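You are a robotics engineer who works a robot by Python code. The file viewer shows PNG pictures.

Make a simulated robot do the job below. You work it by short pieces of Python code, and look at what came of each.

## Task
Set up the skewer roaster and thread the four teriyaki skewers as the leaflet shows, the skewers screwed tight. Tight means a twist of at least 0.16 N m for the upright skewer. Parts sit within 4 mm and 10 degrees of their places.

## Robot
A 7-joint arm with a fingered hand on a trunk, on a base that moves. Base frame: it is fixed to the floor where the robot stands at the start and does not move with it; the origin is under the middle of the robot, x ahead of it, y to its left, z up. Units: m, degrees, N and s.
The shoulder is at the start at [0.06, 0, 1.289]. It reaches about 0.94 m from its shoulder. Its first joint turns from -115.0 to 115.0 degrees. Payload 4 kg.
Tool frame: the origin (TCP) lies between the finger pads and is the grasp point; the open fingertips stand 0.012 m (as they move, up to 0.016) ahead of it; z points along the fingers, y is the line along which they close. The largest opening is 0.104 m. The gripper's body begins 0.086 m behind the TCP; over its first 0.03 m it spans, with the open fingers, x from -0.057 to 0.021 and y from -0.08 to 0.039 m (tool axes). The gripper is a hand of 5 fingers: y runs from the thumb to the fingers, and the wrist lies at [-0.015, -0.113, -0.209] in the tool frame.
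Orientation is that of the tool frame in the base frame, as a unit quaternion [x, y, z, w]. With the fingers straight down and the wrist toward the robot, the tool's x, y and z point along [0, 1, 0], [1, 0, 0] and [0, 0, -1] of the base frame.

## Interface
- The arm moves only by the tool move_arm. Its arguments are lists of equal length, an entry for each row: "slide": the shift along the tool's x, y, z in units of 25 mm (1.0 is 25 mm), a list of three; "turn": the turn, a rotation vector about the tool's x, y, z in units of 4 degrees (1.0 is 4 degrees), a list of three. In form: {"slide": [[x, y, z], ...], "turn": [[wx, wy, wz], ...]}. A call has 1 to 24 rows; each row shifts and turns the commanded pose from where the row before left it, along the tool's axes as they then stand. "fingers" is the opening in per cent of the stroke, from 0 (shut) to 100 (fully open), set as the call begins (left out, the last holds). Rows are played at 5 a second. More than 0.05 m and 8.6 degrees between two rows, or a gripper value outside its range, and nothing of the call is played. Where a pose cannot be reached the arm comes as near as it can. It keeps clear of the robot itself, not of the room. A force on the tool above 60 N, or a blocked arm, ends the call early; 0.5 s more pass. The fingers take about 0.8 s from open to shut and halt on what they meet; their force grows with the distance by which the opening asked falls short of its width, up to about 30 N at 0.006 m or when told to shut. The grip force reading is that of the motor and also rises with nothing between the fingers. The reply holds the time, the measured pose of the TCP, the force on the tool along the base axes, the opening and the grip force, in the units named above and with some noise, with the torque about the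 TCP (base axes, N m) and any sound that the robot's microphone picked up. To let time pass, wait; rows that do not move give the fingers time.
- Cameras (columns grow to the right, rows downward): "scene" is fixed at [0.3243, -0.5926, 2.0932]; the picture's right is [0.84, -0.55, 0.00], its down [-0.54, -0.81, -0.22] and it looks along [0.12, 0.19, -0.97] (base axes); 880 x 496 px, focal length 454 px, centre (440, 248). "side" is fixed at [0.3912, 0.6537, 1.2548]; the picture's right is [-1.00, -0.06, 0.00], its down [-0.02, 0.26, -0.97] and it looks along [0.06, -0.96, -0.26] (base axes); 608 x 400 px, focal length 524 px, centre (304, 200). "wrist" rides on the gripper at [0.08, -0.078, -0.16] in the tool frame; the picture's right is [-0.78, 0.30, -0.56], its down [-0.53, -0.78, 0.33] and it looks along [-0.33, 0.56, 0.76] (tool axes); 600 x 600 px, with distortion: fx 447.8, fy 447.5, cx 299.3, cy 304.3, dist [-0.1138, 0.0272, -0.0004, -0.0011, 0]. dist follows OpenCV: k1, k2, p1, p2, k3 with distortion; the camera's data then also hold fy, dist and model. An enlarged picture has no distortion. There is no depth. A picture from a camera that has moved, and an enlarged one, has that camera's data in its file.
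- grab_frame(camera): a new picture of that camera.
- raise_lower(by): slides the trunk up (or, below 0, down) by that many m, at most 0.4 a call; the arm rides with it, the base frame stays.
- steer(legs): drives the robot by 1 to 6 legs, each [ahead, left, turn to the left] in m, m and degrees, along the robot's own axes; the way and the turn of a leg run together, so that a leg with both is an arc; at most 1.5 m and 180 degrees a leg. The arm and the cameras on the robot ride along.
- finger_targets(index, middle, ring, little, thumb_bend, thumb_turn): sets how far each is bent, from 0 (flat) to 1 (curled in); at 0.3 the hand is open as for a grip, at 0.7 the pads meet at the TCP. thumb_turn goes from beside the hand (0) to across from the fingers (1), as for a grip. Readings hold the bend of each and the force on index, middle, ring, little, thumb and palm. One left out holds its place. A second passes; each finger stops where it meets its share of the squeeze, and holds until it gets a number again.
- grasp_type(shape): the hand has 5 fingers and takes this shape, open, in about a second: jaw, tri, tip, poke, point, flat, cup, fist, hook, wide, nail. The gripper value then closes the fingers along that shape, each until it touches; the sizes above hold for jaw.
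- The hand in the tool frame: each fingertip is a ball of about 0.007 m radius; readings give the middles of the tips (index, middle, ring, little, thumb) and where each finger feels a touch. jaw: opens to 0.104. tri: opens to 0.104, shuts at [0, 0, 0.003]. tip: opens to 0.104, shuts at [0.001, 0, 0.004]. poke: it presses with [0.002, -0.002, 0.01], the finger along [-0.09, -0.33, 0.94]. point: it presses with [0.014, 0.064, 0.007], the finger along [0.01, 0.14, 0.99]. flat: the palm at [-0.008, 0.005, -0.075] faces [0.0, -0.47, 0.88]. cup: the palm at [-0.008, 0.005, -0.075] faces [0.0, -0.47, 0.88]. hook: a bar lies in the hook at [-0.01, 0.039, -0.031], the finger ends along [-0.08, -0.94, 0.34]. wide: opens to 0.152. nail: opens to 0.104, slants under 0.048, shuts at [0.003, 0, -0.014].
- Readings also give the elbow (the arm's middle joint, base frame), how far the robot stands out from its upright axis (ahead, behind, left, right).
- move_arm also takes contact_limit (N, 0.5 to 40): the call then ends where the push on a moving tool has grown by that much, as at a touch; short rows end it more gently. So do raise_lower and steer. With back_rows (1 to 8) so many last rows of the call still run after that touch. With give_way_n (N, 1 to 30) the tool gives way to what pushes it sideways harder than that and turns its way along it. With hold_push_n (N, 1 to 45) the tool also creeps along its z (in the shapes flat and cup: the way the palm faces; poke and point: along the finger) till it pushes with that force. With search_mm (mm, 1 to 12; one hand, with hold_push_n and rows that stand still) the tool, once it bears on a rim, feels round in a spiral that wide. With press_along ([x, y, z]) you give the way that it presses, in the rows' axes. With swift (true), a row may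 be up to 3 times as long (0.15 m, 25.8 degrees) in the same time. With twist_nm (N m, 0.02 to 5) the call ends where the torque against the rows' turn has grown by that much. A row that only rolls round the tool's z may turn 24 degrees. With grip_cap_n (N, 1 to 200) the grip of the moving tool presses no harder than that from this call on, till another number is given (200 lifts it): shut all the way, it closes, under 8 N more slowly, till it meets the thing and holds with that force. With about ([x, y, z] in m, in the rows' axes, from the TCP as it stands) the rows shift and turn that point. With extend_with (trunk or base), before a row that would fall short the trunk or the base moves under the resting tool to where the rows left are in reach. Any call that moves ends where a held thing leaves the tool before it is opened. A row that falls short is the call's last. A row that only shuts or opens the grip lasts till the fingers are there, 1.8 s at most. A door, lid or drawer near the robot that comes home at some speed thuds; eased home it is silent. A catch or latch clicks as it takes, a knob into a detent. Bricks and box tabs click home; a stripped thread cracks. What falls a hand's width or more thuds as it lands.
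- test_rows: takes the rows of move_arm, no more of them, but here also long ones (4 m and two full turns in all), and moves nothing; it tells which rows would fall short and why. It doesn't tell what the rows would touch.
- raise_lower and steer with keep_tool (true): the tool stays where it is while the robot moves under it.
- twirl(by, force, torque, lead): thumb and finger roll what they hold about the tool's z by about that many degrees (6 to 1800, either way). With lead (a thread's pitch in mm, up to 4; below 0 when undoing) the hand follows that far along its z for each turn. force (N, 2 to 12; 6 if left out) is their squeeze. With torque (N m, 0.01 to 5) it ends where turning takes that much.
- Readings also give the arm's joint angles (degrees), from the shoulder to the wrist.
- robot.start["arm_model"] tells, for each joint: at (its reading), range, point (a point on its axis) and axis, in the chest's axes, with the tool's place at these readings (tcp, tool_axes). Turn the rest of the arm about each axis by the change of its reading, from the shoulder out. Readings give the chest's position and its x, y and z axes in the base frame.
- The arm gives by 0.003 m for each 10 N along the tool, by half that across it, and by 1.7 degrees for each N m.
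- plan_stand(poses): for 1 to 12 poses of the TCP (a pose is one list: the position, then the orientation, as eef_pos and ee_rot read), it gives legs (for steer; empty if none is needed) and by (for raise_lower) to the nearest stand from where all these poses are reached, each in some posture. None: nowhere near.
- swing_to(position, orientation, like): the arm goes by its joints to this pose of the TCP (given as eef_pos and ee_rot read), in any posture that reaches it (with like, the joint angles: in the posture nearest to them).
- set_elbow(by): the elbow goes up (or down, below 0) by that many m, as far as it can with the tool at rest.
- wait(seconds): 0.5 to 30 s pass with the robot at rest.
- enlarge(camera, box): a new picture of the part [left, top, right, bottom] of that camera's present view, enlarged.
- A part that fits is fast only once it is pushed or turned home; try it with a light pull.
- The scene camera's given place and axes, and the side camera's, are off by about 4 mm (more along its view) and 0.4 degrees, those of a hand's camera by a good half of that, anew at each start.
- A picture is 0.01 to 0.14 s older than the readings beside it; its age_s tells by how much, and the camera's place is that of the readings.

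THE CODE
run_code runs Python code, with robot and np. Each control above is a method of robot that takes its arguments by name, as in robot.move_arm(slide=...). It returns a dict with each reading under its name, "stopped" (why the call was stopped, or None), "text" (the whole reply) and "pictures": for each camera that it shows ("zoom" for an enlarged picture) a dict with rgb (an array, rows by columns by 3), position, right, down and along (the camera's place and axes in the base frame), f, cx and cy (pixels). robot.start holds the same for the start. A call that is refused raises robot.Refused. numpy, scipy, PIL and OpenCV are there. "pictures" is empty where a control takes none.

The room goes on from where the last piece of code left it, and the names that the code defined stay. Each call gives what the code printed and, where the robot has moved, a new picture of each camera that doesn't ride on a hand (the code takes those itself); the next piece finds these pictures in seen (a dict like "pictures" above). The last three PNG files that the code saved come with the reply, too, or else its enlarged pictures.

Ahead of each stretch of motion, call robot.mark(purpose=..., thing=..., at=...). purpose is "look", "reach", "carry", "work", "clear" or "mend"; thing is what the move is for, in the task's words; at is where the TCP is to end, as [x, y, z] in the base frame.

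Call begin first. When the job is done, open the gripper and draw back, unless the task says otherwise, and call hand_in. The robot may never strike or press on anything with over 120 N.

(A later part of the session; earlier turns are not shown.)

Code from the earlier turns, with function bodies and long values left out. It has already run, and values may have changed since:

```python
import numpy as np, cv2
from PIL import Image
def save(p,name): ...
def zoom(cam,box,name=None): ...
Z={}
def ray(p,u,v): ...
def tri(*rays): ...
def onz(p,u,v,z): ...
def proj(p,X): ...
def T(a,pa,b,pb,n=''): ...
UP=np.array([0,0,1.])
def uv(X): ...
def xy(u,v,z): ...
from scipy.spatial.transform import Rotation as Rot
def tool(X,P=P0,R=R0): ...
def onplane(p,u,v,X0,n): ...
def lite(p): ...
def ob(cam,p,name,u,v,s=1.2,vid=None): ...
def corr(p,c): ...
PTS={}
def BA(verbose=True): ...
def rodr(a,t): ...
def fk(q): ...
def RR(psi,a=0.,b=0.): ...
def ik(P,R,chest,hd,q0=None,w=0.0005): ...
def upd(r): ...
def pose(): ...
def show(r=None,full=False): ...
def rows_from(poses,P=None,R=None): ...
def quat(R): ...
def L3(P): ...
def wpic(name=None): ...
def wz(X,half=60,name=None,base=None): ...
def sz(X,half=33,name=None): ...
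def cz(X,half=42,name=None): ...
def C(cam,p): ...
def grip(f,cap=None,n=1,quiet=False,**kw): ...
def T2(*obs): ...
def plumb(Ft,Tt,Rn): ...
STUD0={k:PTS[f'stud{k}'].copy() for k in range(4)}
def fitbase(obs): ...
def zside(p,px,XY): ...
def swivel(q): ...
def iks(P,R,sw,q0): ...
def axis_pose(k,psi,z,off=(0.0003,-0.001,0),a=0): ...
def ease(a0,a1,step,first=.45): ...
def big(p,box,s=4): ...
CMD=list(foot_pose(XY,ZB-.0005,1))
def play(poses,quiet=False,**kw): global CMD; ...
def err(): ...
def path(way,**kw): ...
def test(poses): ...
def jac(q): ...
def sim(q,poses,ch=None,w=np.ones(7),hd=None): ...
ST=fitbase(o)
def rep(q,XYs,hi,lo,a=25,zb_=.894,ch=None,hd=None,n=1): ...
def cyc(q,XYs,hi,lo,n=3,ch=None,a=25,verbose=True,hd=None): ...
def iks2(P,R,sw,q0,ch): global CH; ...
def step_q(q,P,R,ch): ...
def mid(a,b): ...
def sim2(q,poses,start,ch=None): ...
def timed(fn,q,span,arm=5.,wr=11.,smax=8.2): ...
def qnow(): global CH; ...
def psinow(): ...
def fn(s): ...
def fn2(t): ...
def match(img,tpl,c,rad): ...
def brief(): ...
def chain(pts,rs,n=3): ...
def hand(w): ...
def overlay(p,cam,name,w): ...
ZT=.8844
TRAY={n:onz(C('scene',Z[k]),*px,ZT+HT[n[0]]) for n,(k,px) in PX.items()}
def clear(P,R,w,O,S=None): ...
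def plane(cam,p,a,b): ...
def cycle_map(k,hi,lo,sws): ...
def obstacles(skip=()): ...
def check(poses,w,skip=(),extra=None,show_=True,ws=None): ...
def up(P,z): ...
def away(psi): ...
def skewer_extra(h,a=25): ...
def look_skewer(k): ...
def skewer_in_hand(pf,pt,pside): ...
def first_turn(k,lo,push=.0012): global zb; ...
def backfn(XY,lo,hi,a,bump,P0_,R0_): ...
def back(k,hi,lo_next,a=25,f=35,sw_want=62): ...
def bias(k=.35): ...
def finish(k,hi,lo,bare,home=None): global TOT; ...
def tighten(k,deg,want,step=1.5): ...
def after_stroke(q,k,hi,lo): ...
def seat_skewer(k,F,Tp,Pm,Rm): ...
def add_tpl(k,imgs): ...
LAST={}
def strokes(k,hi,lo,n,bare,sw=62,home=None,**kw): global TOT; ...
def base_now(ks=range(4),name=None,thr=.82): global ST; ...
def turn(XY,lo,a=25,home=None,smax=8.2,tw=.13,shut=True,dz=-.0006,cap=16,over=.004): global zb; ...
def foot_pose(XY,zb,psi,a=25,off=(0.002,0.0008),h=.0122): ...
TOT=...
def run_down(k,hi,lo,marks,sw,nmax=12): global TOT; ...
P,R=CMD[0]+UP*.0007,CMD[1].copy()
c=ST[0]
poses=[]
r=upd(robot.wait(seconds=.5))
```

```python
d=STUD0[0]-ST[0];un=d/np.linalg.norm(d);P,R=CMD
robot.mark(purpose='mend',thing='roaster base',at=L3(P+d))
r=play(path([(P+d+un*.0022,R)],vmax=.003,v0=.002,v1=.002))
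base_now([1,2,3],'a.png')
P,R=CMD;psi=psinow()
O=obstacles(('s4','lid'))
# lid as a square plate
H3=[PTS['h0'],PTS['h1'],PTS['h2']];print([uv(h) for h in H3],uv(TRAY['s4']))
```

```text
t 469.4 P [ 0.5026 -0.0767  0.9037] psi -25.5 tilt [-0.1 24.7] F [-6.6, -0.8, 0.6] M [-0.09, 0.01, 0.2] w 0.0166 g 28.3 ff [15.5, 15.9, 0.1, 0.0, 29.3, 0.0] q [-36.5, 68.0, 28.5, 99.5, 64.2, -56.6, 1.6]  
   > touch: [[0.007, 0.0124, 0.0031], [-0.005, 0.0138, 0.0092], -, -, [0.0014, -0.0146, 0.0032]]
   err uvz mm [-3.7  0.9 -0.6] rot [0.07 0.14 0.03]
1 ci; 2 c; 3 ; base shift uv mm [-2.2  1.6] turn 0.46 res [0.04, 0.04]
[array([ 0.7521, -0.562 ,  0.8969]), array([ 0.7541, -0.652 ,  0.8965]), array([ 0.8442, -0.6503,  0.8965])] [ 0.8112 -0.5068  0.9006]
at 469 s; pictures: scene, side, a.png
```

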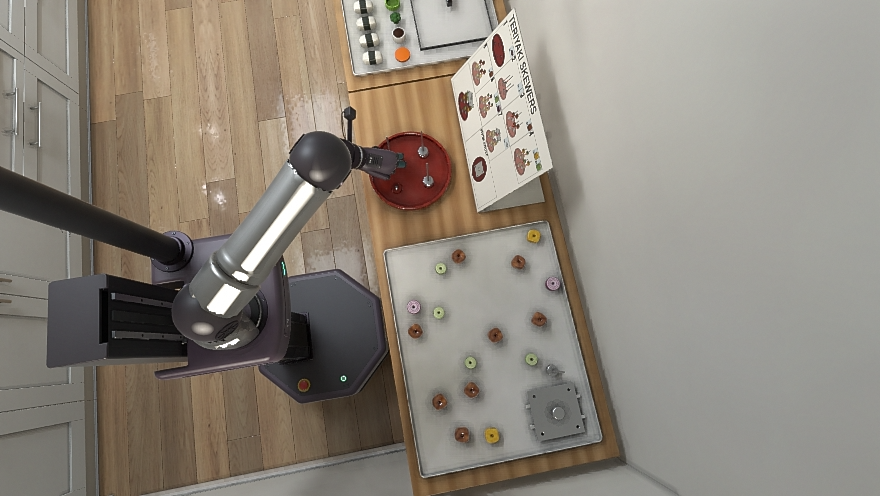

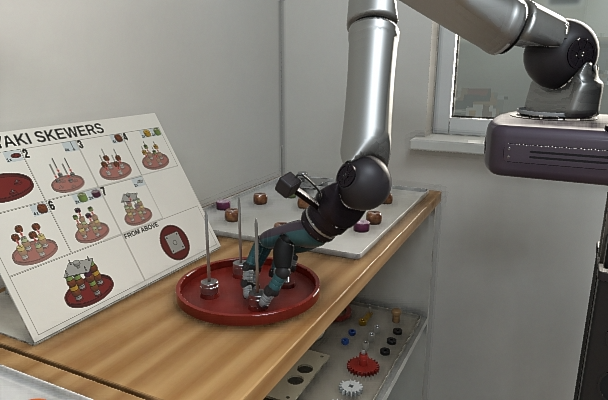

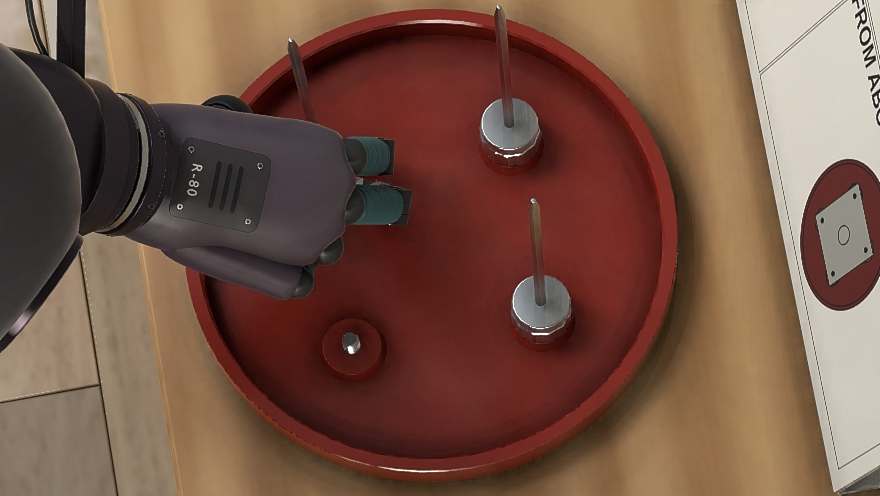

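```python
_obs2=obstacles
def obstacles(skip=()):
    names,A=_obs2(skip)
    if 'lidplate' in names:
        i=names.index('lidplate');names=names[:i]+names[i+1:];A=np.delete(A,i,0)
        c=(PTS['h0']+PTS['h2'])/2;ex=(PTS['h2']-PTS['h1'])/.09;ey=(PTS['h0']-PTS['h1'])/.09
        G=[[*(c+ex*a+ey*b)[:2],.008,.8975] for a in np.linspace(-.05,.05,11) for b in np.linspace(-.05,.05,11)]
        names=names+['plate']*len(G);A=np.vstack([A,G])
    return names,A
O=obstacles(('s4',))
print([(ps,int(1000*clear(*foot_pose(TRAY['s4'],ZT,ps,h=.0155),.038,O)[0]),clear(*foot_pose(TRAY['s4'],ZT,ps,h=.0155),.038,O)[1]) for ps in range(-60,46,15)])
for ps in(-15,0,15):
    Pg,Rg=foot_pose(TRAY['s4'],ZT,ps,h=.0195)
    P1=P-un*.002
    way=[(P1+[0,0,.045]+away(psi)*.016,R,.025),(up(P1,1.06)+away(psi)*.03,R),(up(Pg,1.065)+away(ps)*.010,Rg),(Pg,Rg,.03)]
    poses=[(P1,R)]+path(way,blend=[.02,.03,.035],v0=.008,v1=.005,start=(P1,R));res,_=check(poses,.039)
```

```text
[(-60, -2, 'plate'), (-45, 0, 'plate'), (-30, 2, 'plate'), (-15, 8, 'plate'), (0, 16, 'plate'), (15, 16, 'plate'), (30, 13, 'plate'), (45, 9, 'plate')]
29 rows; clear [(1, 'foot0'), (2, 'foot0'), (12, 'foot0'), (8, 's4'), (6, 's4')] min 1.1 foot0 
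  q end [ 43.  87.  35.  45.   7.  25. -30.] sw 36 maxstep [ 7.  7.  2. 11.  8.  7.  5.] margin 28.0 elbow zmin 1.28
29 rows; clear [(1, 'foot0'), (2, 'foot0'), (13, 'foot0'), (8, 's4'), (6, 's4')] min 1.1 foot0 
  q end [ 40.  95.  43.  26.  -0.  46. -41.] sw 45 maxstep [ 9.  7.  2. 14. 10.  9.  5.] margin 24.0 elbow zmin 1.23
29 rows; clear [(1, 'foot0'), (2, 'foot0'), (13, 'foot0'), (8, 's4'), (6, 's4')] min 1.1 foot0 
  q end [-166. -462. -437. 1047.  132.  -81.  114.] sw -81 maxstep [176. 408. 327. 775. 261. 105. 167.] margin -895.0 elbow zmin 1.16
at 469 s; pictures: none, as the robot has not moved
```

```python
ps=-12
Pg,Rg=foot_pose(TRAY['s4'],ZT,ps,h=.0195)
P1=foot_pose(ST[0],.8925,psi)[0]
way=[(P1+[0,0,.045]+away(psi)*.016,R,.025),(up(P1,1.06)+away(psi)*.03,R),(up(Pg,1.065)+away(ps)*.010,Rg),(Pg,Rg,.025)]
poses=[(P1,R)]+path(way,blend=[.02,.03,.035],v0=.008,v1=.005,start=(P1,R));res,_=check(poses,.039)
robot.mark(purpose='reach',thing='skewer',at=L3(Pg))
def play2(poses,split,**kw):
    """two calls; the seam lies at the given row"""
    r=play(poses[:split],quiet=True,**kw)
    return r if r['stopped'] else play(poses[split:],**kw)
r=play2(poses,len(poses)-6,fingers=37);bias()
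Z['wf']=wz(pose()[0],110,'a.png');Z['hs']=sz(TRAY['s4'],33,'b.png')
print(proj(C('wrist',Z['wf']),TRAY['s4']),proj(C('side',Z['hs']),TRAY['s4']))
base_now([1,2,3]);add_tpl(0,LAST)
```

```text
30 rows; clear [(3, 'foot0'), (5, 'foot0'), (14, 'foot0'), (8, 's4'), (6, 's4')] min 3.3 foot0 
  q end [ 43.  89.  37.  42.   5.  29. -32.] sw 39 maxstep [ 8.  7.  2. 11.  8.  7.  5.] margin 28.0 elbow zmin 1.27
t 477.1 P [ 0.5295 -0.7937  0.8997] psi -12.4 tilt [ 0.1 25.4] F [-0.6, 0.6, 1.1] M [0.02, -0.04, 0.01] w 0.0392 g 0.2 ff [0.1, 0.8, 0.1, 0.0, 0.0, 0.0] q [44.0, 90.2, 39.8, 42.5, 0.8, 28.1, -31.2]  
   > touch: [-, [-0.0121, 0.0244, 0.0125], -, -, -]
   err uvz mm [-3.8 -1.6 -4.2] rot [ 0.4  -0.19 -0.36]
[284.5926 263.7478] [306.3836 203.1633]
1 ci; 2 ci; 3 ci; base shift uv mm [-1.6  2. ] turn 0.08 res [0.08, 0.04, 0.04]
at 477 s; pictures: scene, side, a.png, b.png
```

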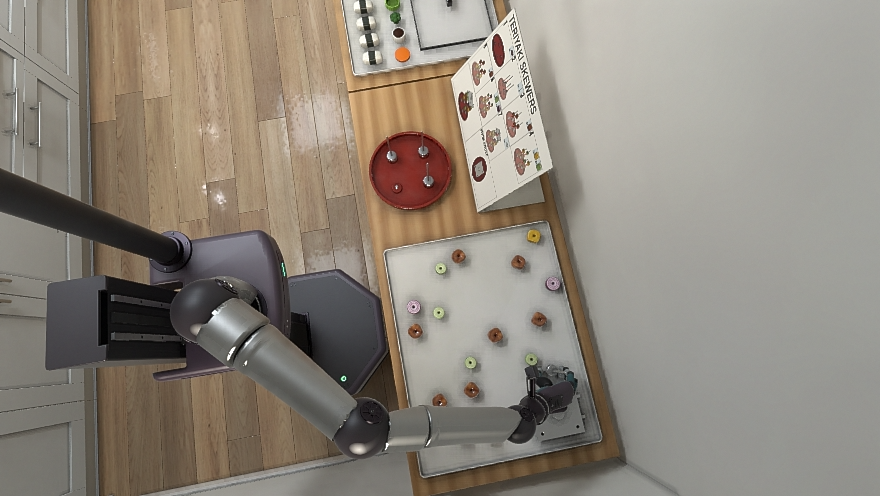

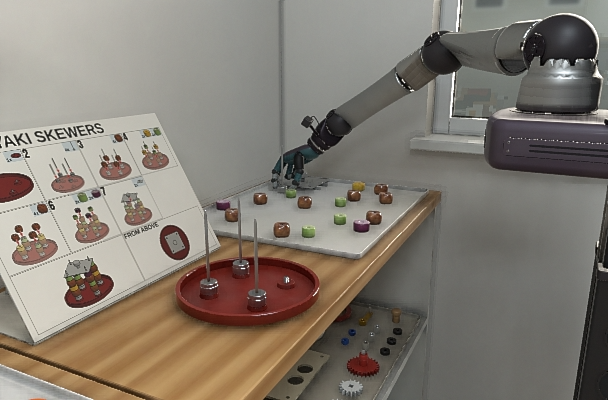

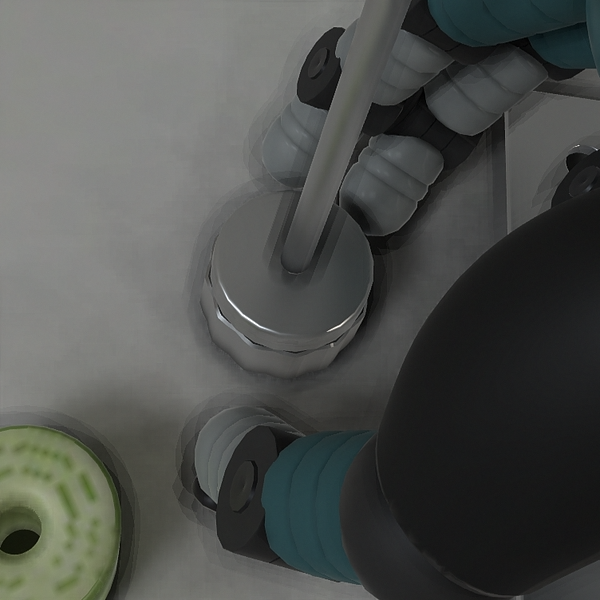

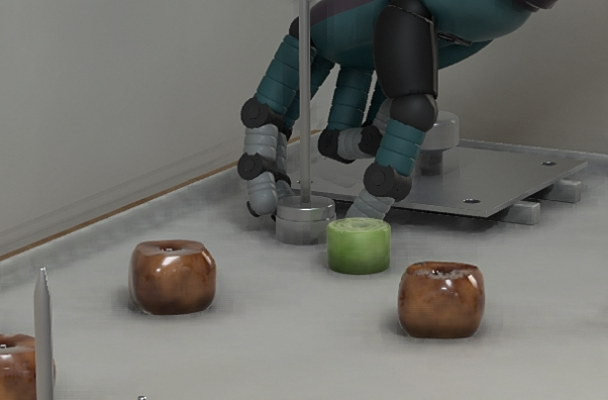

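```python
def bias(k=.55,kr=.5):
    P,R=pose();CMD[0]=CMD[0]+k*(P-CMD[0]);CMD[1]=Rot.from_rotvec(kr*Rot.from_matrix(R@CMD[1].T).as_rotvec()).as_matrix()@CMD[1]
bias(.8,.8)
F,e=T2(('wrist','wf',(293,262)),('side','hs',(305.5,202.5)));print(F,e,uv(F-TRAY['s4']))
Pg,Rg=foot_pose(F,ZT,-12,h=.016,off=(.0015,.0008))
r=play([mid(tuple(CMD),(Pg,Rg)),(Pg,Rg)],fingers=32)
r=grip(0,cap=14);bias(.3,.3)
del TRAY['s4']
Ph,Rh=foot_pose(ST[3],.9013+.007,44,h=.016,off=(-.0008,.0005));cands=[]
for pm,um,vm in((15,.6,-.25),(25,.5,-.15),(0,.55,-.15),(40,.55,-.2)):
    way=[(up(Pg,.96),Rg,.025),(xy(um,vm,.975),RR(pm,25)),(up(Ph,.955)+xy(-.01,-.01,0),RR(42,25)),(Ph,Rh,.015)]
    poses=path(way,vmax=.042,blend=[.03,.1,.025],v0=.006,v1=.004,acc=.01);res,qs=check(poses,.022,extra=skewer_extra(.016));cands.append(poses)
    qe=after_stroke(qs[-1],3,44,-92);print('   ->',np.round(qe),round(swivel(qe)))
```

```text
[ 0.5357 -0.7942  0.9004] [0.28 0.28] [ 0.0009 -0.0013 -0.0002]
t 478.1 P [ 0.5328 -0.7953  0.9009] psi -12.3 tilt [ 0.1 24.8] F [0.6, 0.1, -0.7] M [0.04, -0.01, -0.01] w 0.032 g 0.0 ff [0.0, 0.0, 0.0, 0.0, 0.0, 0.0] q [43.2, 90.3, 39.3, 41.5, 0.7, 28.2, -30.6]  
   err uvz mm [-1.1 -0.9  0.5] rot [-0.08  0.22 -0.3 ]
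t 479.4 P [ 0.5325 -0.7954  0.901 ] psi -12.3 tilt [ 0.1 24.8] F [-0.6, 0.2, 0.0] M [0.0, 0.02, 0.04] w 0.0188 g 12.4 ff [6.5, 4.3, 0.0, 0.0, 11.2, 0.1] q [43.2, 90.3, 39.3, 41.5, 0.7, 28.3, -30.6]  
   > mean force: [-0.21, -0.34, 0.44]
   > touch: [[0.008, 0.0133, 0.0041], [-0.0062, 0.0131, 0.006], -, -, [0.0002, -0.0118, 0.0041]]
23 rows; clear [(13, 'plate'), (10, 'stud3'), (2, 'stud3')] min 2.6 stud3 
  q end [ 12.  73.  44. 107.  -0.  -9. -37.] sw 46 maxstep [6. 3. 2. 9. 1. 3. 2.] margin 36.0 elbow zmin 1.27
   -> [ -20.   98.   70.   80.   73. -112.   23.] 80
23 rows; clear [(13, 'plate'), (10, 'stud3'), (2, 'stud3')] min 2.6 stud3 
  q end [ 12.  74.  44. 107.   1.  -9. -39.] sw 47 maxstep [7. 3. 2. 9. 2. 4. 2.] margin 29.0 elbow zmin 1.27
   -> [ -19.  100.   72.   80.   72. -113.   22.] 82
24 rows; clear [(13, 'plate'), (10, 'stud3'), (2, 'stud3')] min 2.6 stud3 
  q end [ 12.  73.  44. 107.  -1.  -9. -36.] sw 46 maxstep [ 4.  3.  1. 10.  2.  6.  2.] margin 28.0 elbow zmin 1.27
   -> [ -20.   98.   70.   80.   74. -111.   23.] 79
23 rows; clear [(13, 'plate'), (10, 'stud3'), (2, 'stud3')] min 2.6 stud3 
  q end [ 12.  73.  44. 107.  -0.  -9. -37.] sw 46 maxstep [7. 3. 2. 8. 2. 6. 3.] margin 38.0 elbow zmin 1.27
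   -> [ -20.   98.   70.   80.   73. -112.   23.] 80
at 479 s; pictures: scene, side
```

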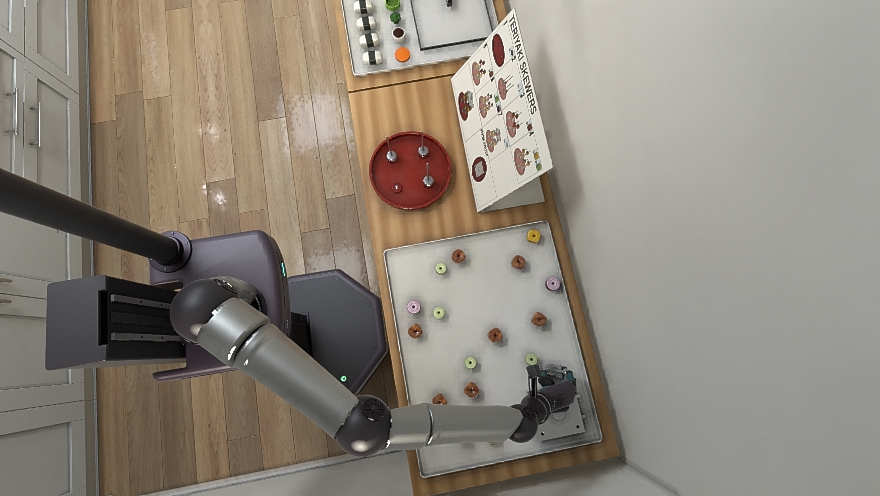

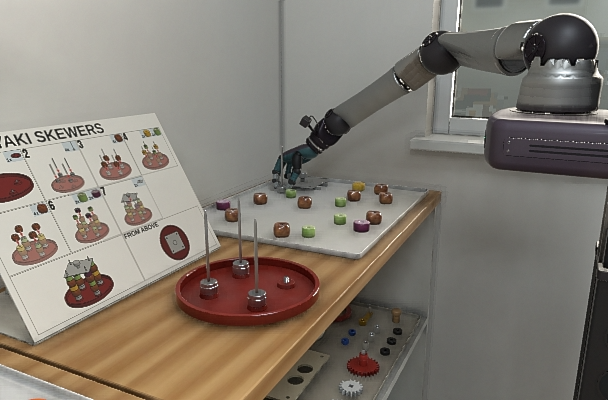

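```python
robot.mark(purpose='carry',thing='skewer',at=L3(Ph))
r=play(cands[0])
Pm,Rm=look_skewer(3)
```

```text
t 485.4 P [ 0.4656 -0.1567  0.9235] psi 44.1 tilt [ 0.2 24.9] F [0.1, -0.3, -0.7] M [0.02, 0.0, 0.01] w 0.0176 g 14.2 ff [8.6, 4.7, 0.2, 0.0, 12.4, 0.0] q [11.1, 74.5, 43.1, 106.5, -4.0, -9.0, -33.8]  
   > touch: [[0.0074, 0.0141, 0.0048], [-0.0048, 0.0135, 0.0079], -, -, [0.0012, -0.0118, 0.0049]]
   err uvz mm [-0.5 -1.1 -0.8] rot [-0.14  0.18  0.12]
at 485 s; pictures: scene, side, a.png, b.png, c.png
```

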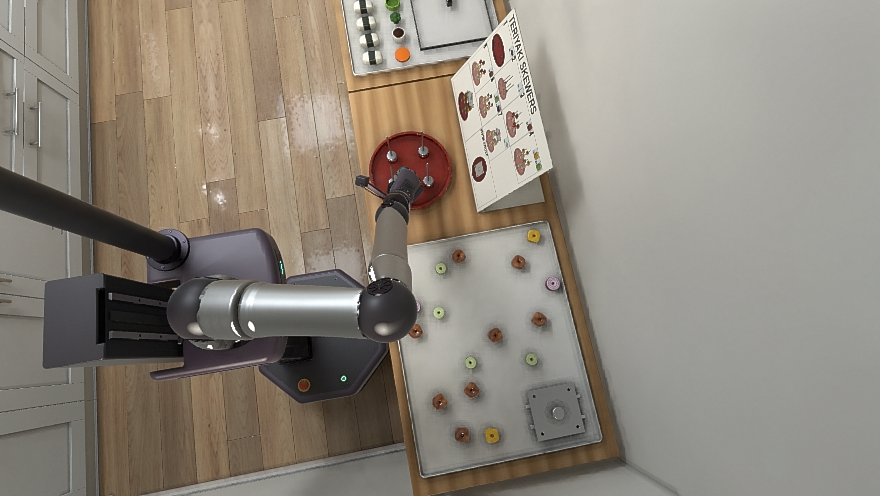

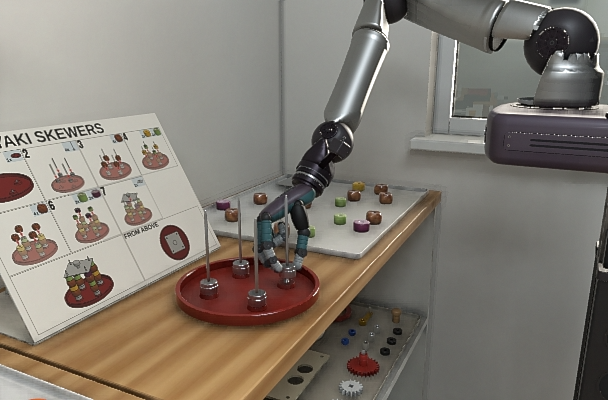

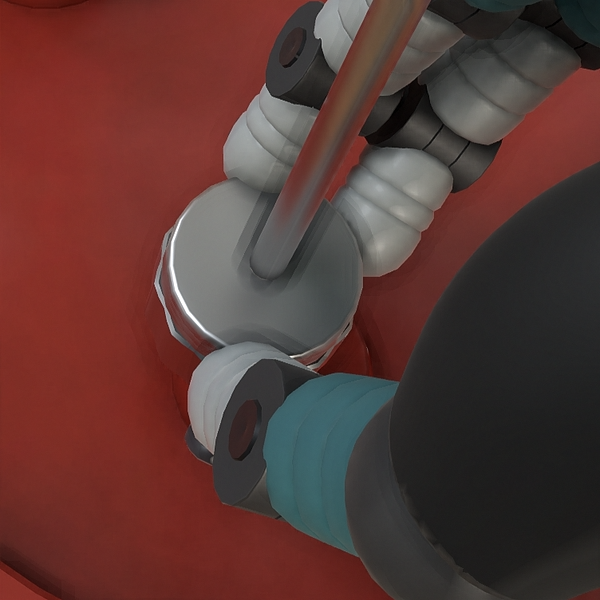

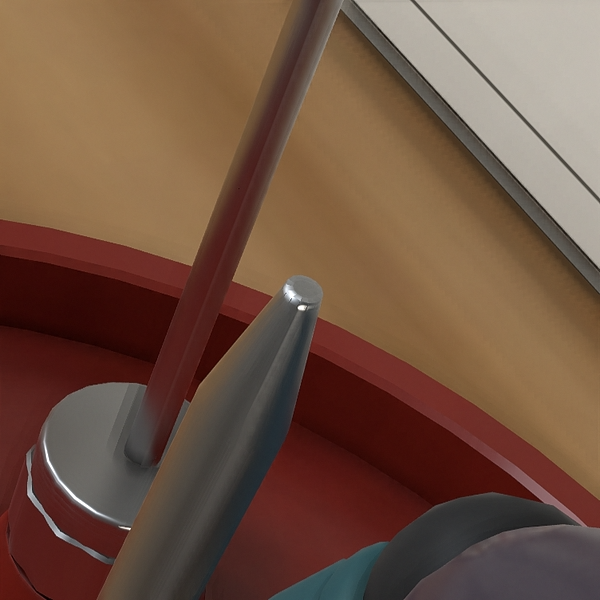

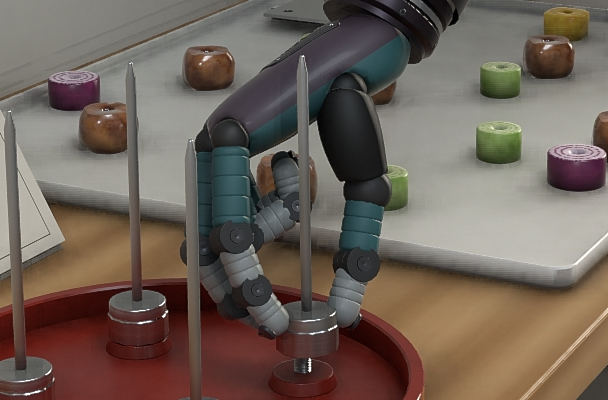

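```python
F,Tp,B=skewer_in_hand((266,263),(303,289),(302.5,57));print('bottom-stud',uv(B-ST[3])*1000)
F2,e=T2(('wrist','wf',(266,263)),('side','hs',(307,310)));print(uv(F2-F)*1000,e)
F=(F+F2)/2
bias(.7,.5)
Ft,Tt=tool(F,Pm,Rm),tool(Tp,Pm,Rm)
Rn,Bt=plumb(Ft,Tt,Rm); Rc_=Rn@Rm.T@CMD[1]
Pn=ST[3]-Rn@Bt
robot.mark(purpose='carry',thing='skewer',at=L3(Pn-[0,0,.004]))
r=play(path([(Pn+[0,0,.003],Rc_)],vmax=.003,wmax=1.8,v0=.003,v1=.002),quiet=True)
P,R=pose();e=P+R@Bt-ST[3];print(uv(e)*1000)
Pn=CMD[0]-e*[.8,.8,1]
r=play([(Pn+[0,0,z],Rc_) for z in(.002,.001,0,-.0012,-.0024,-.0036,-.0048,-.006,-.007)],contact_limit=3.5)
P,R=pose();print('socket bottom - stud top',uv(P+R@Bt-ST[3])*1000)
Pm,Rm=look_skewer(3)
```

```text
tip [ 0.467  -0.1558  1.0413] [0.96 0.96] lean uv deg [ 1.5937 -2.2013] foot in side [304.2555 309.3721]
bottom-stud [-4.2627  5.7432  5.9982]
[-0.6185 -0.2632 -0.0102] [0.62 0.62]
[0.2508 1.3681 4.0863]
t 488.2 P [ 0.4675 -0.1637  0.9173] psi 44.1 tilt [ 0.3 22.3] F [0.4, 1.4, 0.2] M [0.0, -0.03, -0.01] w 0.0179 g 14.1 ff [9.7, 4.6, 0.0, 0.0, 12.5, 0.0] q [9.9, 73.6, 41.8, 106.6, -0.3, -10.4, -37.8] STOP stopped in row 6: the force on the tool changed by as much as was asked; the commanded pose now lies on the row's line, as far along as the tool got
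   > touch: [[0.0073, 0.0124, 0.0041], [-0.0048, 0.0126, 0.0083], -, -, [0.0001, -0.0121, 0.004]]
   err uvz mm [0. 0. 0.] rot [0. 0. 0.]
socket bottom - stud top [ 0.474  -0.577  -0.5013]
at 488 s; pictures: scene, side, a.png, b.png, c.png
```

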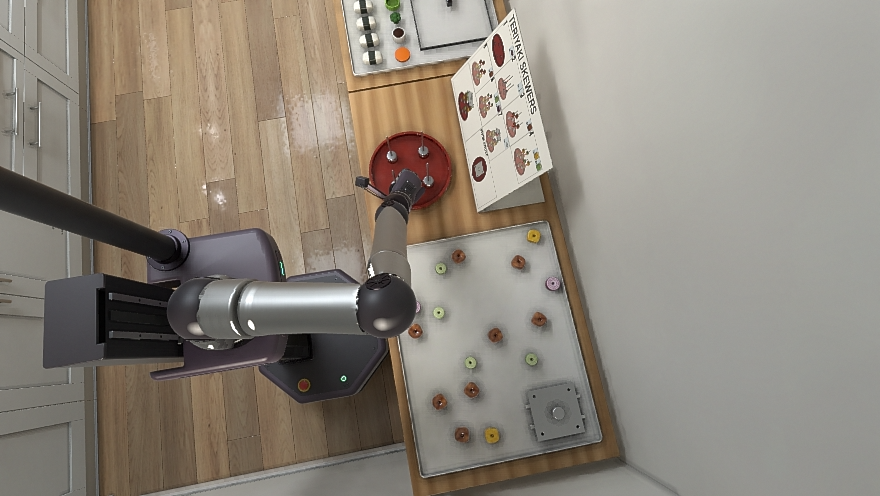

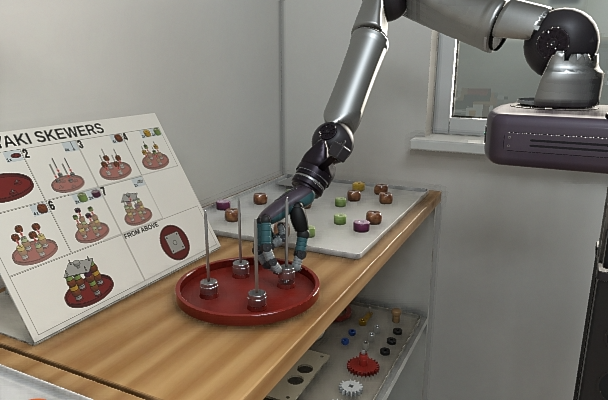

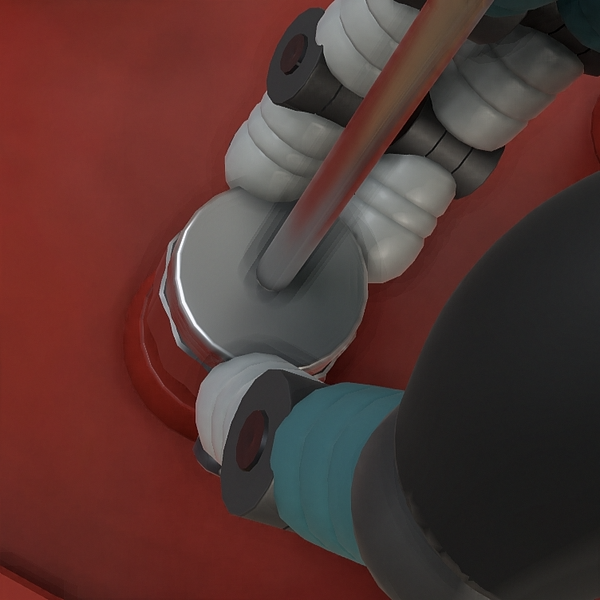

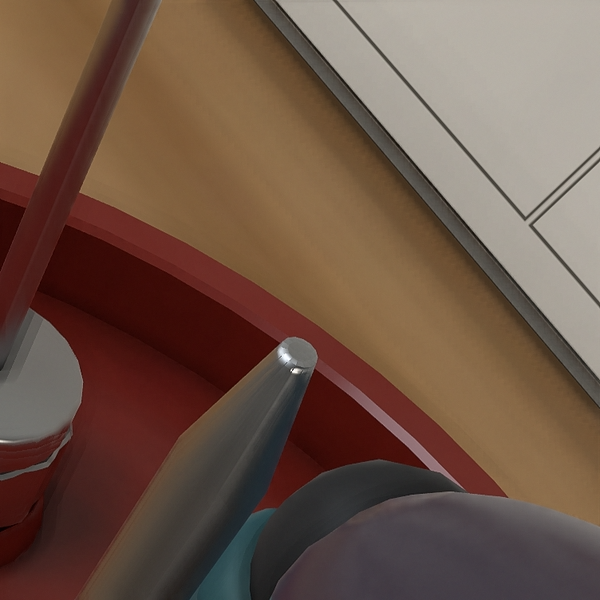

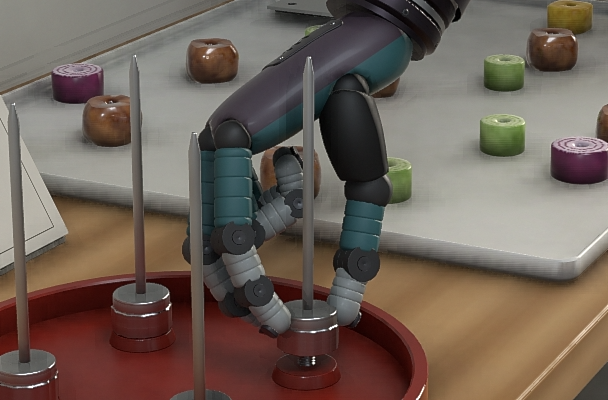

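```python
F,Tp,B=skewer_in_hand((271,275),(298,353),(308.5,59));print('bottom-stud',uv(B-ST[3])*1000)
F2,e=T2(('wrist','wf',(271,275)),('side','hs',(308,309.5)));print(uv(F2-F)*1000,e)
Z['hs2']=sz(ST[3]+[0,0,.008],33,'a.png');print(proj(C('side',Z['hs2']),up(ST[3],.8913)),proj(C('side',Z['hs2']),F),proj(C('side',Z['hs2']),up(ST[3],F[2])))
print(proj(C('wrist',Z['wf']),up(ST[3],F[2])),proj(C('wrist',Z['wf']),up(ST[3],.8855)))
im=Z['wf']['rgb'].copy()
for z,r_ in((.8913,.014),(.8855,.0157)):
    for t in np.linspace(0,2*np.pi,60):
        c=proj(C('wrist',Z['wf']),up(ST[3],z)+r_*np.array([np.cos(t),np.sin(t),0]));cv2.circle(im,(int(c[0]),int(c[1])),1,(255,255,0),-1)
Image.fromarray(im).save('b.png')
```

```text
tip [ 0.4666 -0.1649  1.0344] [0.6 0.6] lean uv deg [ 1.0985 -2.8193] foot in side [307.3969 309.1213]
bottom-stud [ 0.2519 -1.3176 -0.8382]
[-0.126  -0.0376 -0.1027] [0.16 0.16]
[308.2344 260.6231] [309.6099 169.9094] [307.6377 172.9451]
[260.0349 262.7835] [221.9066 341.546 ]
at 488 s; pictures: a.png, b.png
```

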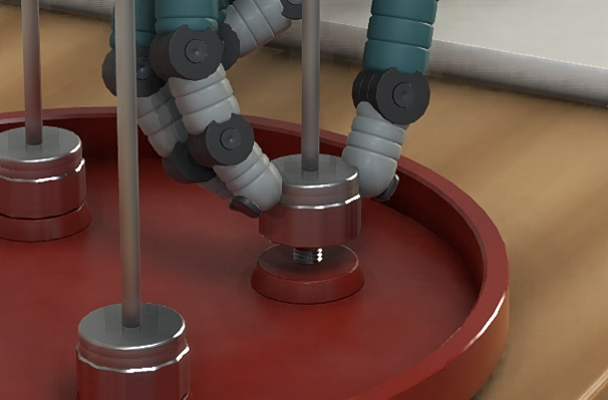

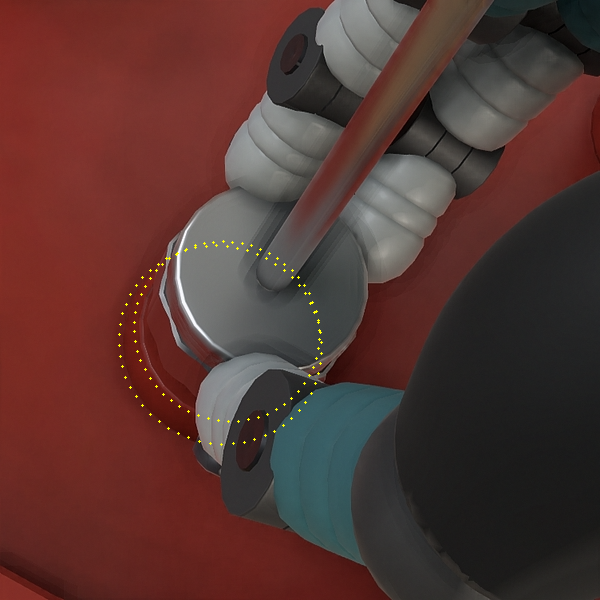

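```python
Ft,Tt=tool(F,Pm,Rm),tool(Tp,Pm,Rm)
Rn,Bt=plumb(Ft,Tt,Rm);Rn=Rm@Rot.from_rotvec(.7*Rot.from_matrix(Rm.T@Rn).as_rotvec()).as_matrix()
Pn=ST[3]-Rn@Bt
r=play([mid(tuple(CMD),(Pn+[0,0,.0002],Rn)),(Pn+[0,0,.0002],Rn),(Pn+[0,0,.0002],Rn)]+[(Pn+[0,0,z],Rn) for z in(-.0008,-.0018,-.003,-.0042,-.0054,-.0065,-.0075)],contact_limit=3.5)
P,R=pose();print('socket bottom - stud top',uv(P+R@Bt-ST[3])*1000)
Pm,Rm=look_skewer(3)
```

```text
t 490.4 P [ 0.4685 -0.1617  0.9147] psi 44.1 tilt [ 1.  20.3] F [2.0, -0.6, -1.0] M [-0.02, -0.01, 0.04] w 0.0179 g 14.0 ff [9.0, 5.5, 0.0, 0.0, 12.8, 0.0] q [6.9, 72.0, 39.8, 106.6, 1.4, -11.6, -37.2] STOP stopped in row 8: the force on the tool changed by as much as was asked; the commanded pose now lies on the row's line, as far along as the tool got
   > touch: [[0.0075, 0.0121, 0.0046], [-0.0054, 0.0135, 0.0087], -, -, [0.0003, -0.0116, 0.0035]]
   err uvz mm [0. 0. 0.] rot [0. 0. 0.]
socket bottom - stud top [ 0.6284  0.3339 -3.6487]
at 490 s; pictures: scene, side, a.png, b.png, c.png
```

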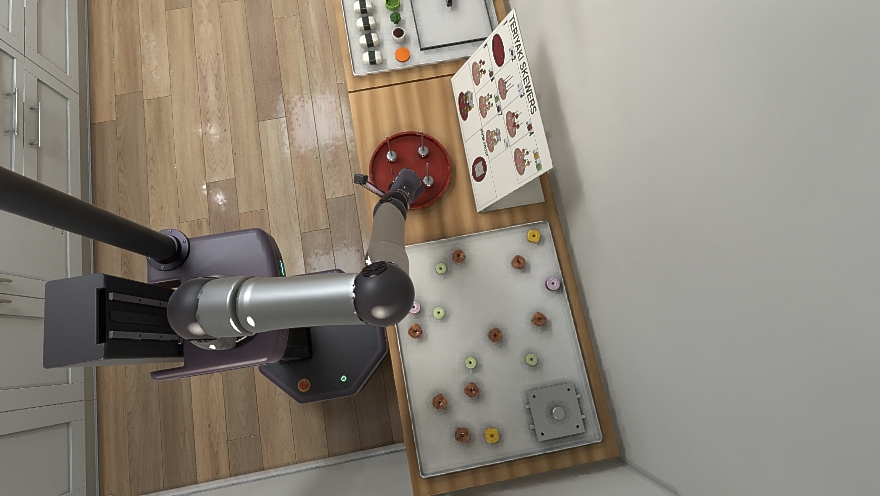

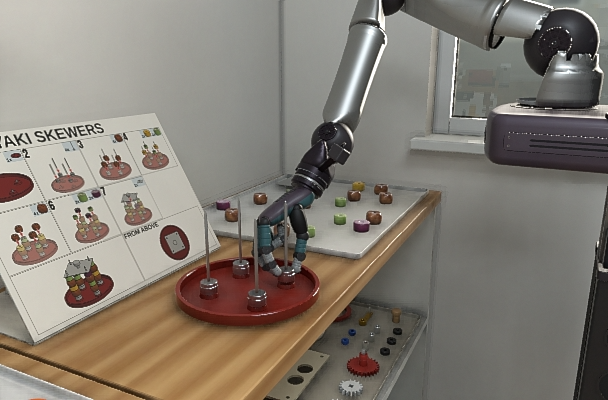

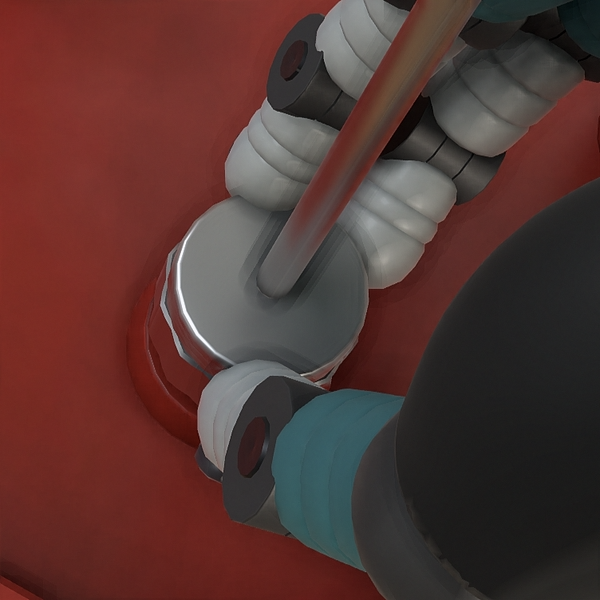

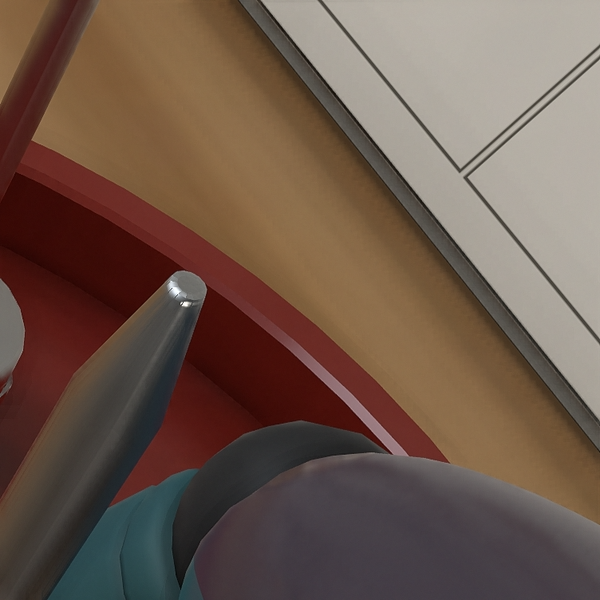

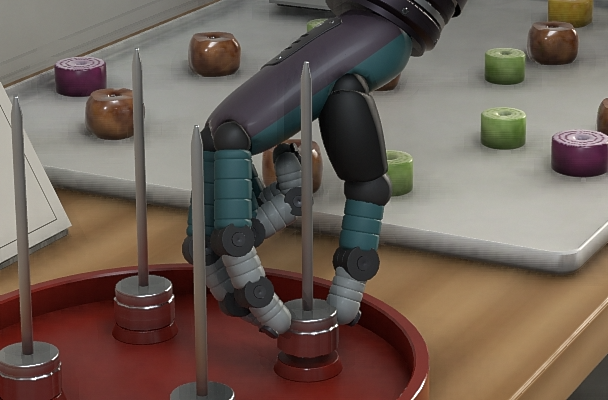

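```python
F,Tp,B=skewer_in_hand((272,282),(187,286),(306.5,63));print('bottom-stud',uv(B-ST[3])*1000)
def foot_pose(XY,zb,psi,a=25,off=(0.002,0.0008),h=.013):
    Rv=RR(psi); return np.array([XY[0],XY[1],zb+h])-Rv[:,0]*off[0]-Rv[:,1]*off[1],RR(psi,a)
STACK={1:[],2:[],0:[],3:[]}
r=first_turn(3,-88);TOT=44.1-psinow()
o=base_now([0,1,2],'a.png')
```

```text
tip [ 0.4675 -0.1571  1.0315] [0.41 0.41] lean uv deg [0.012  0.0439] foot in side [307.7626 308.9343]
bottom-stud [ 0.4508 -0.5518 -3.9696]
18 rows; clear [(8, 'rod3'), (8, 'rod3'), (8, 'rod3'), (8, 'rod3'), (8, 'rod3'), (8, 'rod3'), (8, 'rod3'), (8, 'rod3'), (8, 'rod3'), (8, 'rod3'), (8, 'rod3'), (8, 'rod3'), (8, 'rod3'), (8, 'rod3'), (8, 'rod3'), (8, 'rod3'), (8, 'rod3'), (8, 'rod3')] min 8.3 rod3 
  q end [-22.  89.  59.  83.  86. -99.  19.] sw 65 maxstep [2. 1. 2. 4. 6. 8. 3.] margin 16.0 elbow zmin 1.28
turn t 494.4 psi -88 F [2.8, -2.1, 2.9] Mz 0.01 err [-1.2  0.1  0.3] q [-22.  88.  58.  82.  87. -99.  19.] sw 64 elbow z 1.2857  
0 ci; 1 ci; 2 ci; base shift uv mm [-1.6  1.9] turn 0.06 res [0.04, 0.06, 0.04]
at 494 s; pictures: scene, side, a.png
```

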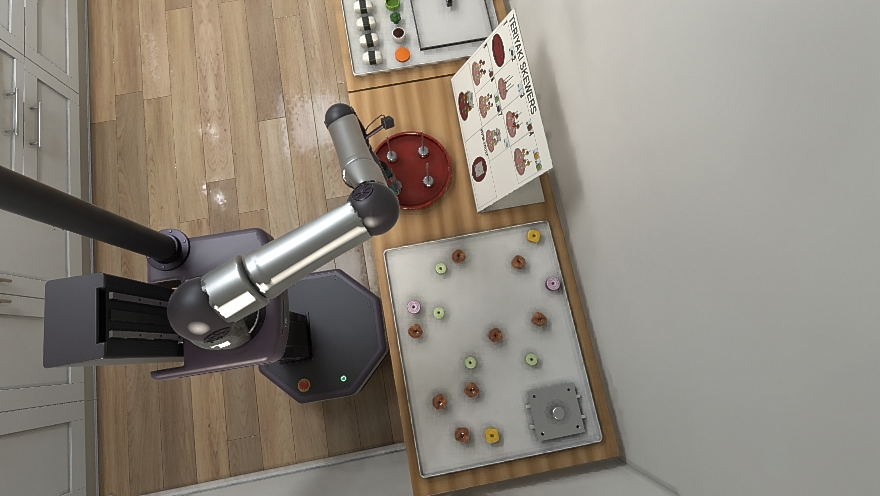

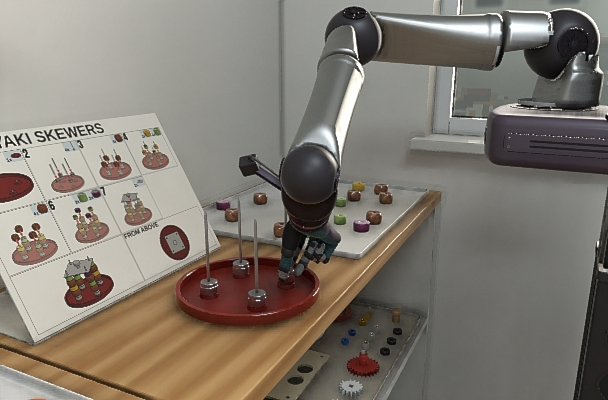

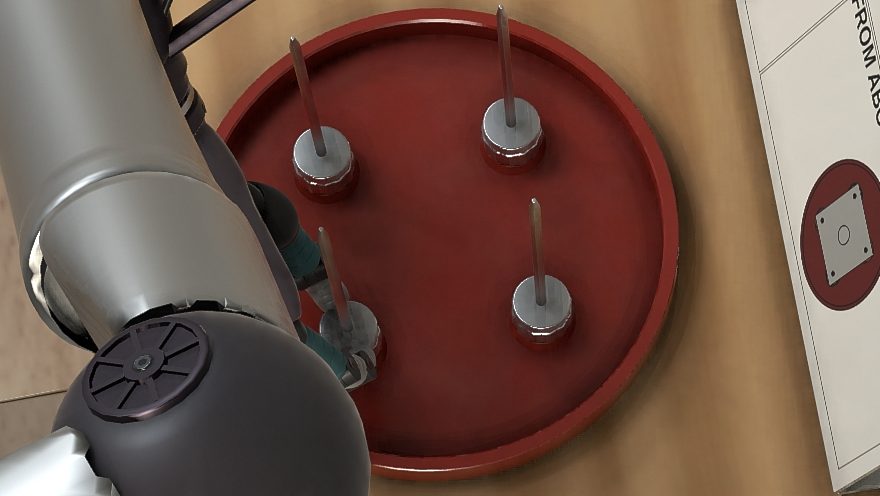

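```python
r=run_down(3,46,-94,[0,1,2],58);print(TOT);show()
Z['hs']=sz(ST[3]+[0,0,.01],33,'b.png')
```

```text
back 18 bump 0 clr 10 t 500.3 psi 46 F [0.6, -0.3, 0.6] Mz 0.0 err [-2.   0.5 -0.4] q [ 10.  76.  41. 105. -18.  -8. -22.] sw 45 elbow z 1.3607  
turn 18 t 505.4 psi -94 F [5.9, 2.6, 1.8] Mz 0.05 err [ 0.9 -0.3  0.6] q [ -25.   89.   56.   79.   88. -100.   26.] sw 62 elbow z 1.2848  
0 ci; 1 ci; 2 ci; base shift uv mm [-1.6  1.9] turn 0.05 res [0.05, 0.06, 0.05]
back 18 bump 0 clr 7 t 511.0 psi 46 F [-0.7, 0.3, -0.6] Mz -0.01 err [-0.4 -0.9  0. ] q [ 10.  76.  41. 104. -20.  -8. -20.] sw 45 elbow z 1.3637  
turn 18 t 516.2 psi -94 F [2.1, 2.0, 4.2] Mz 0.04 err [-1.3 -1.3 -0.6] q [-26.  88.  55.  79.  90. -99.  25.] sw 61 elbow z 1.2871  
0 ci; 1 ci; 2 ci; base shift uv mm [-1.7  1.9] turn 0.05 res [0.05, 0.07, 0.05]
back 18 bump 0 clr 7 t 522.0 psi 46 F [0.2, 0.2, 0.3] Mz -0.02 err [ 0.2 -0.6  0.8] q [ 10.  75.  41. 105. -21.  -8. -19.] sw 45 elbow z 1.3651  
turn 18 t 527.0 psi -94 F [6.4, -0.2, 0.8] Mz 0.01 err [-1.  -1.1 -0.4] q [-26.  87.  55.  79.  91. -99.  25.] sw 60 elbow z 1.2869  
0 ci; 1 ci; 2 ci; base shift uv mm [-1.7  1.9] turn 0.04 res [0.04, 0.07, 0.05]
back 18 bump 0 clr 6 t 532.3 psi 46 F [0.9, -0.3, -1.2] Mz 0.02 err [-0.3 -1.5 -0.5] q [ 10.  74.  41. 105. -20.  -7. -19.] sw 44 elbow z 1.3617  
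turn 18 t 537.6 psi -94 F [2.7, -2.1, 1.6] Mz 0.02 err [0.8 0.2 0.9] q [-27.  85.  52.  79.  93. -97.  25.] sw 56 elbow z 1.2952  
0 ci; 1 ci; 2 ci; base shift uv mm [-1.7  1.9] turn 0.04 res [0.04, 0.07, 0.05]
back 18 bump 0 clr 6 t 542.5 psi 46 F [0.7, 0.7, 1.5] Mz 0.04 err [-0.1  0.3  0.8] q [ 10.  74.  41. 105. -22.  -7. -16.] sw 44 elbow z 1.3642  
turn 18 t 547.5 psi -94 F [1.6, -2.8, 2.5] Mz 0.02 err [-0.1 -0.6  0.5] q [-27.  85.  53.  79.  93. -97.  25.] sw 57 elbow z 1.2974  
0 ci; 1 ci; 2 ci; base shift uv mm [-1.7  1.9] turn 0.03 res [0.05, 0.07, 0.05]
back 18 bump 0 clr 6 t 552.4 psi 46 F [0.2, 0.1, 0.4] Mz -0.05 err [-1.2  0.1 -0.3] q [ 10.  74.  41. 105. -23.  -7. -15.] sw 44 elbow z 1.3626  
turn 18 t 557.8 psi -94 F [2.4, -1.0, 1.1] Mz 0.02 err [ 0.6  0.3 -0.7] q [-27.  85.  52.  79.  94. -96.  25.] sw 55 elbow z 1.2983  
0 ci; 1 ci; 2 ci; base shift uv mm [-1.7  1.9] turn 0.03 res [0.05, 0.07, 0.05]
back 18 bump 0 clr 5 t 562.7 psi 46 F [0.2, 0.5, -0.5] Mz -0.03 err [-0.2 -0.5  0.1] q [ 10.  74.  41. 105. -24.  -8. -14.] sw 44 elbow z 1.3643  
turn 18 t 568.0 psi -94 F [3.8, -0.5, 3.6] Mz 0.03 err [-0.2  0.3 -0.4] q [-28.  85.  51.  79.  94. -96.  26.] sw 55 elbow z 1.3019  
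0 ci; 1 ci; 2 ci; base shift uv mm [-1.7  1.9] turn 0.03 res [0.05, 0.07, 0.05]
back 18 bump 0 clr 5 t 573.9 psi 46 F [-0.5, 0.6, 0.1] Mz -0.01 err [ 0.4  0.1 -0.4] q [ 10.  75.  41. 105. -27.  -8. -12.] sw 44 elbow z 1.3588  
turn 19 t 579.1 psi -94 F [2.3, -1.6, 2.5] Mz 0.01 err [-0.  -0.5  0.6] q [-29.  84.  49.  79.  96. -94.  25.] sw 53 elbow z 1.3059  
0 c; 1 ci; 2 ci; base shift uv mm [-1.7  1.9] turn 0.02 res [0.04, 0.07, 0.05]
back 18 bump 0 clr 4 t 584.2 psi 46 F [0.2, -0.1, 1.0] Mz 0.0 err [ 0.2 -0.9 -0.2] q [  9.  74.  40. 105. -29.  -8. -10.] sw 43 elbow z 1.3651  
turn 21 t 589.8 psi -94 F [2.4, -2.0, 1.4] Mz 0.02 err [ 0.9 -0.6 -0.1] q [-30.  83.  46.  79.  98. -92.  25.] sw 50 elbow z 1.3164  
0 c; 1 ci; 2 ci; base shift uv mm [-1.7  1.9] turn 0.02 res [0.04, 0.07, 0.04]
back 18 bump -3 clr 4 t 595.4 psi 46 F [0.2, -0.3, 0.4] Mz 0.01 err [ 0.3  0.3 -0.4] q [  9.  74.  40. 105. -26.  -8. -13.] sw 43 elbow z 1.3628  
turn 21 t 599.2 psi -21 F [0.0, -0.2, 0.3] Mz 0.11 err [0. 0. 0.] q [-18.  71.  35. 114.  44. -63.   4.] sw 38 elbow z 1.3849 stopped in row 13: the torque grew by the amount asked; the commanded pose is now the measured one 
0 ci; 1 ci; 2 ci; base shift uv mm [-1.8  1.9] turn 0.02 res [0.05, 0.06, 0.05]
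1459.439252988821
t 599.2 P [ 0.4666 -0.1575  0.9056] psi -21.5 tilt [-0.  25.1] F [0.0, -0.2, 0.3] M [-0.02, -0.06, 0.11] w 0.0199 g 15.3 ff [7.6, 7.0, 0.1, 0.1, 13.2, 0.1] q [-17.8, 71.0, 35.3, 113.6, 43.9, -63.1, 3.8] STOP stopped in row 13: the torque grew by the amount asked; the commanded pose is now the measured one
   > touch: [[0.007, 0.0118, 0.0048], [-0.0063, 0.0131, 0.0053], -, -, [-0.0003, -0.0134, 0.0028]]
at 599 s; pictures: scene, side, a.png, b.png
```

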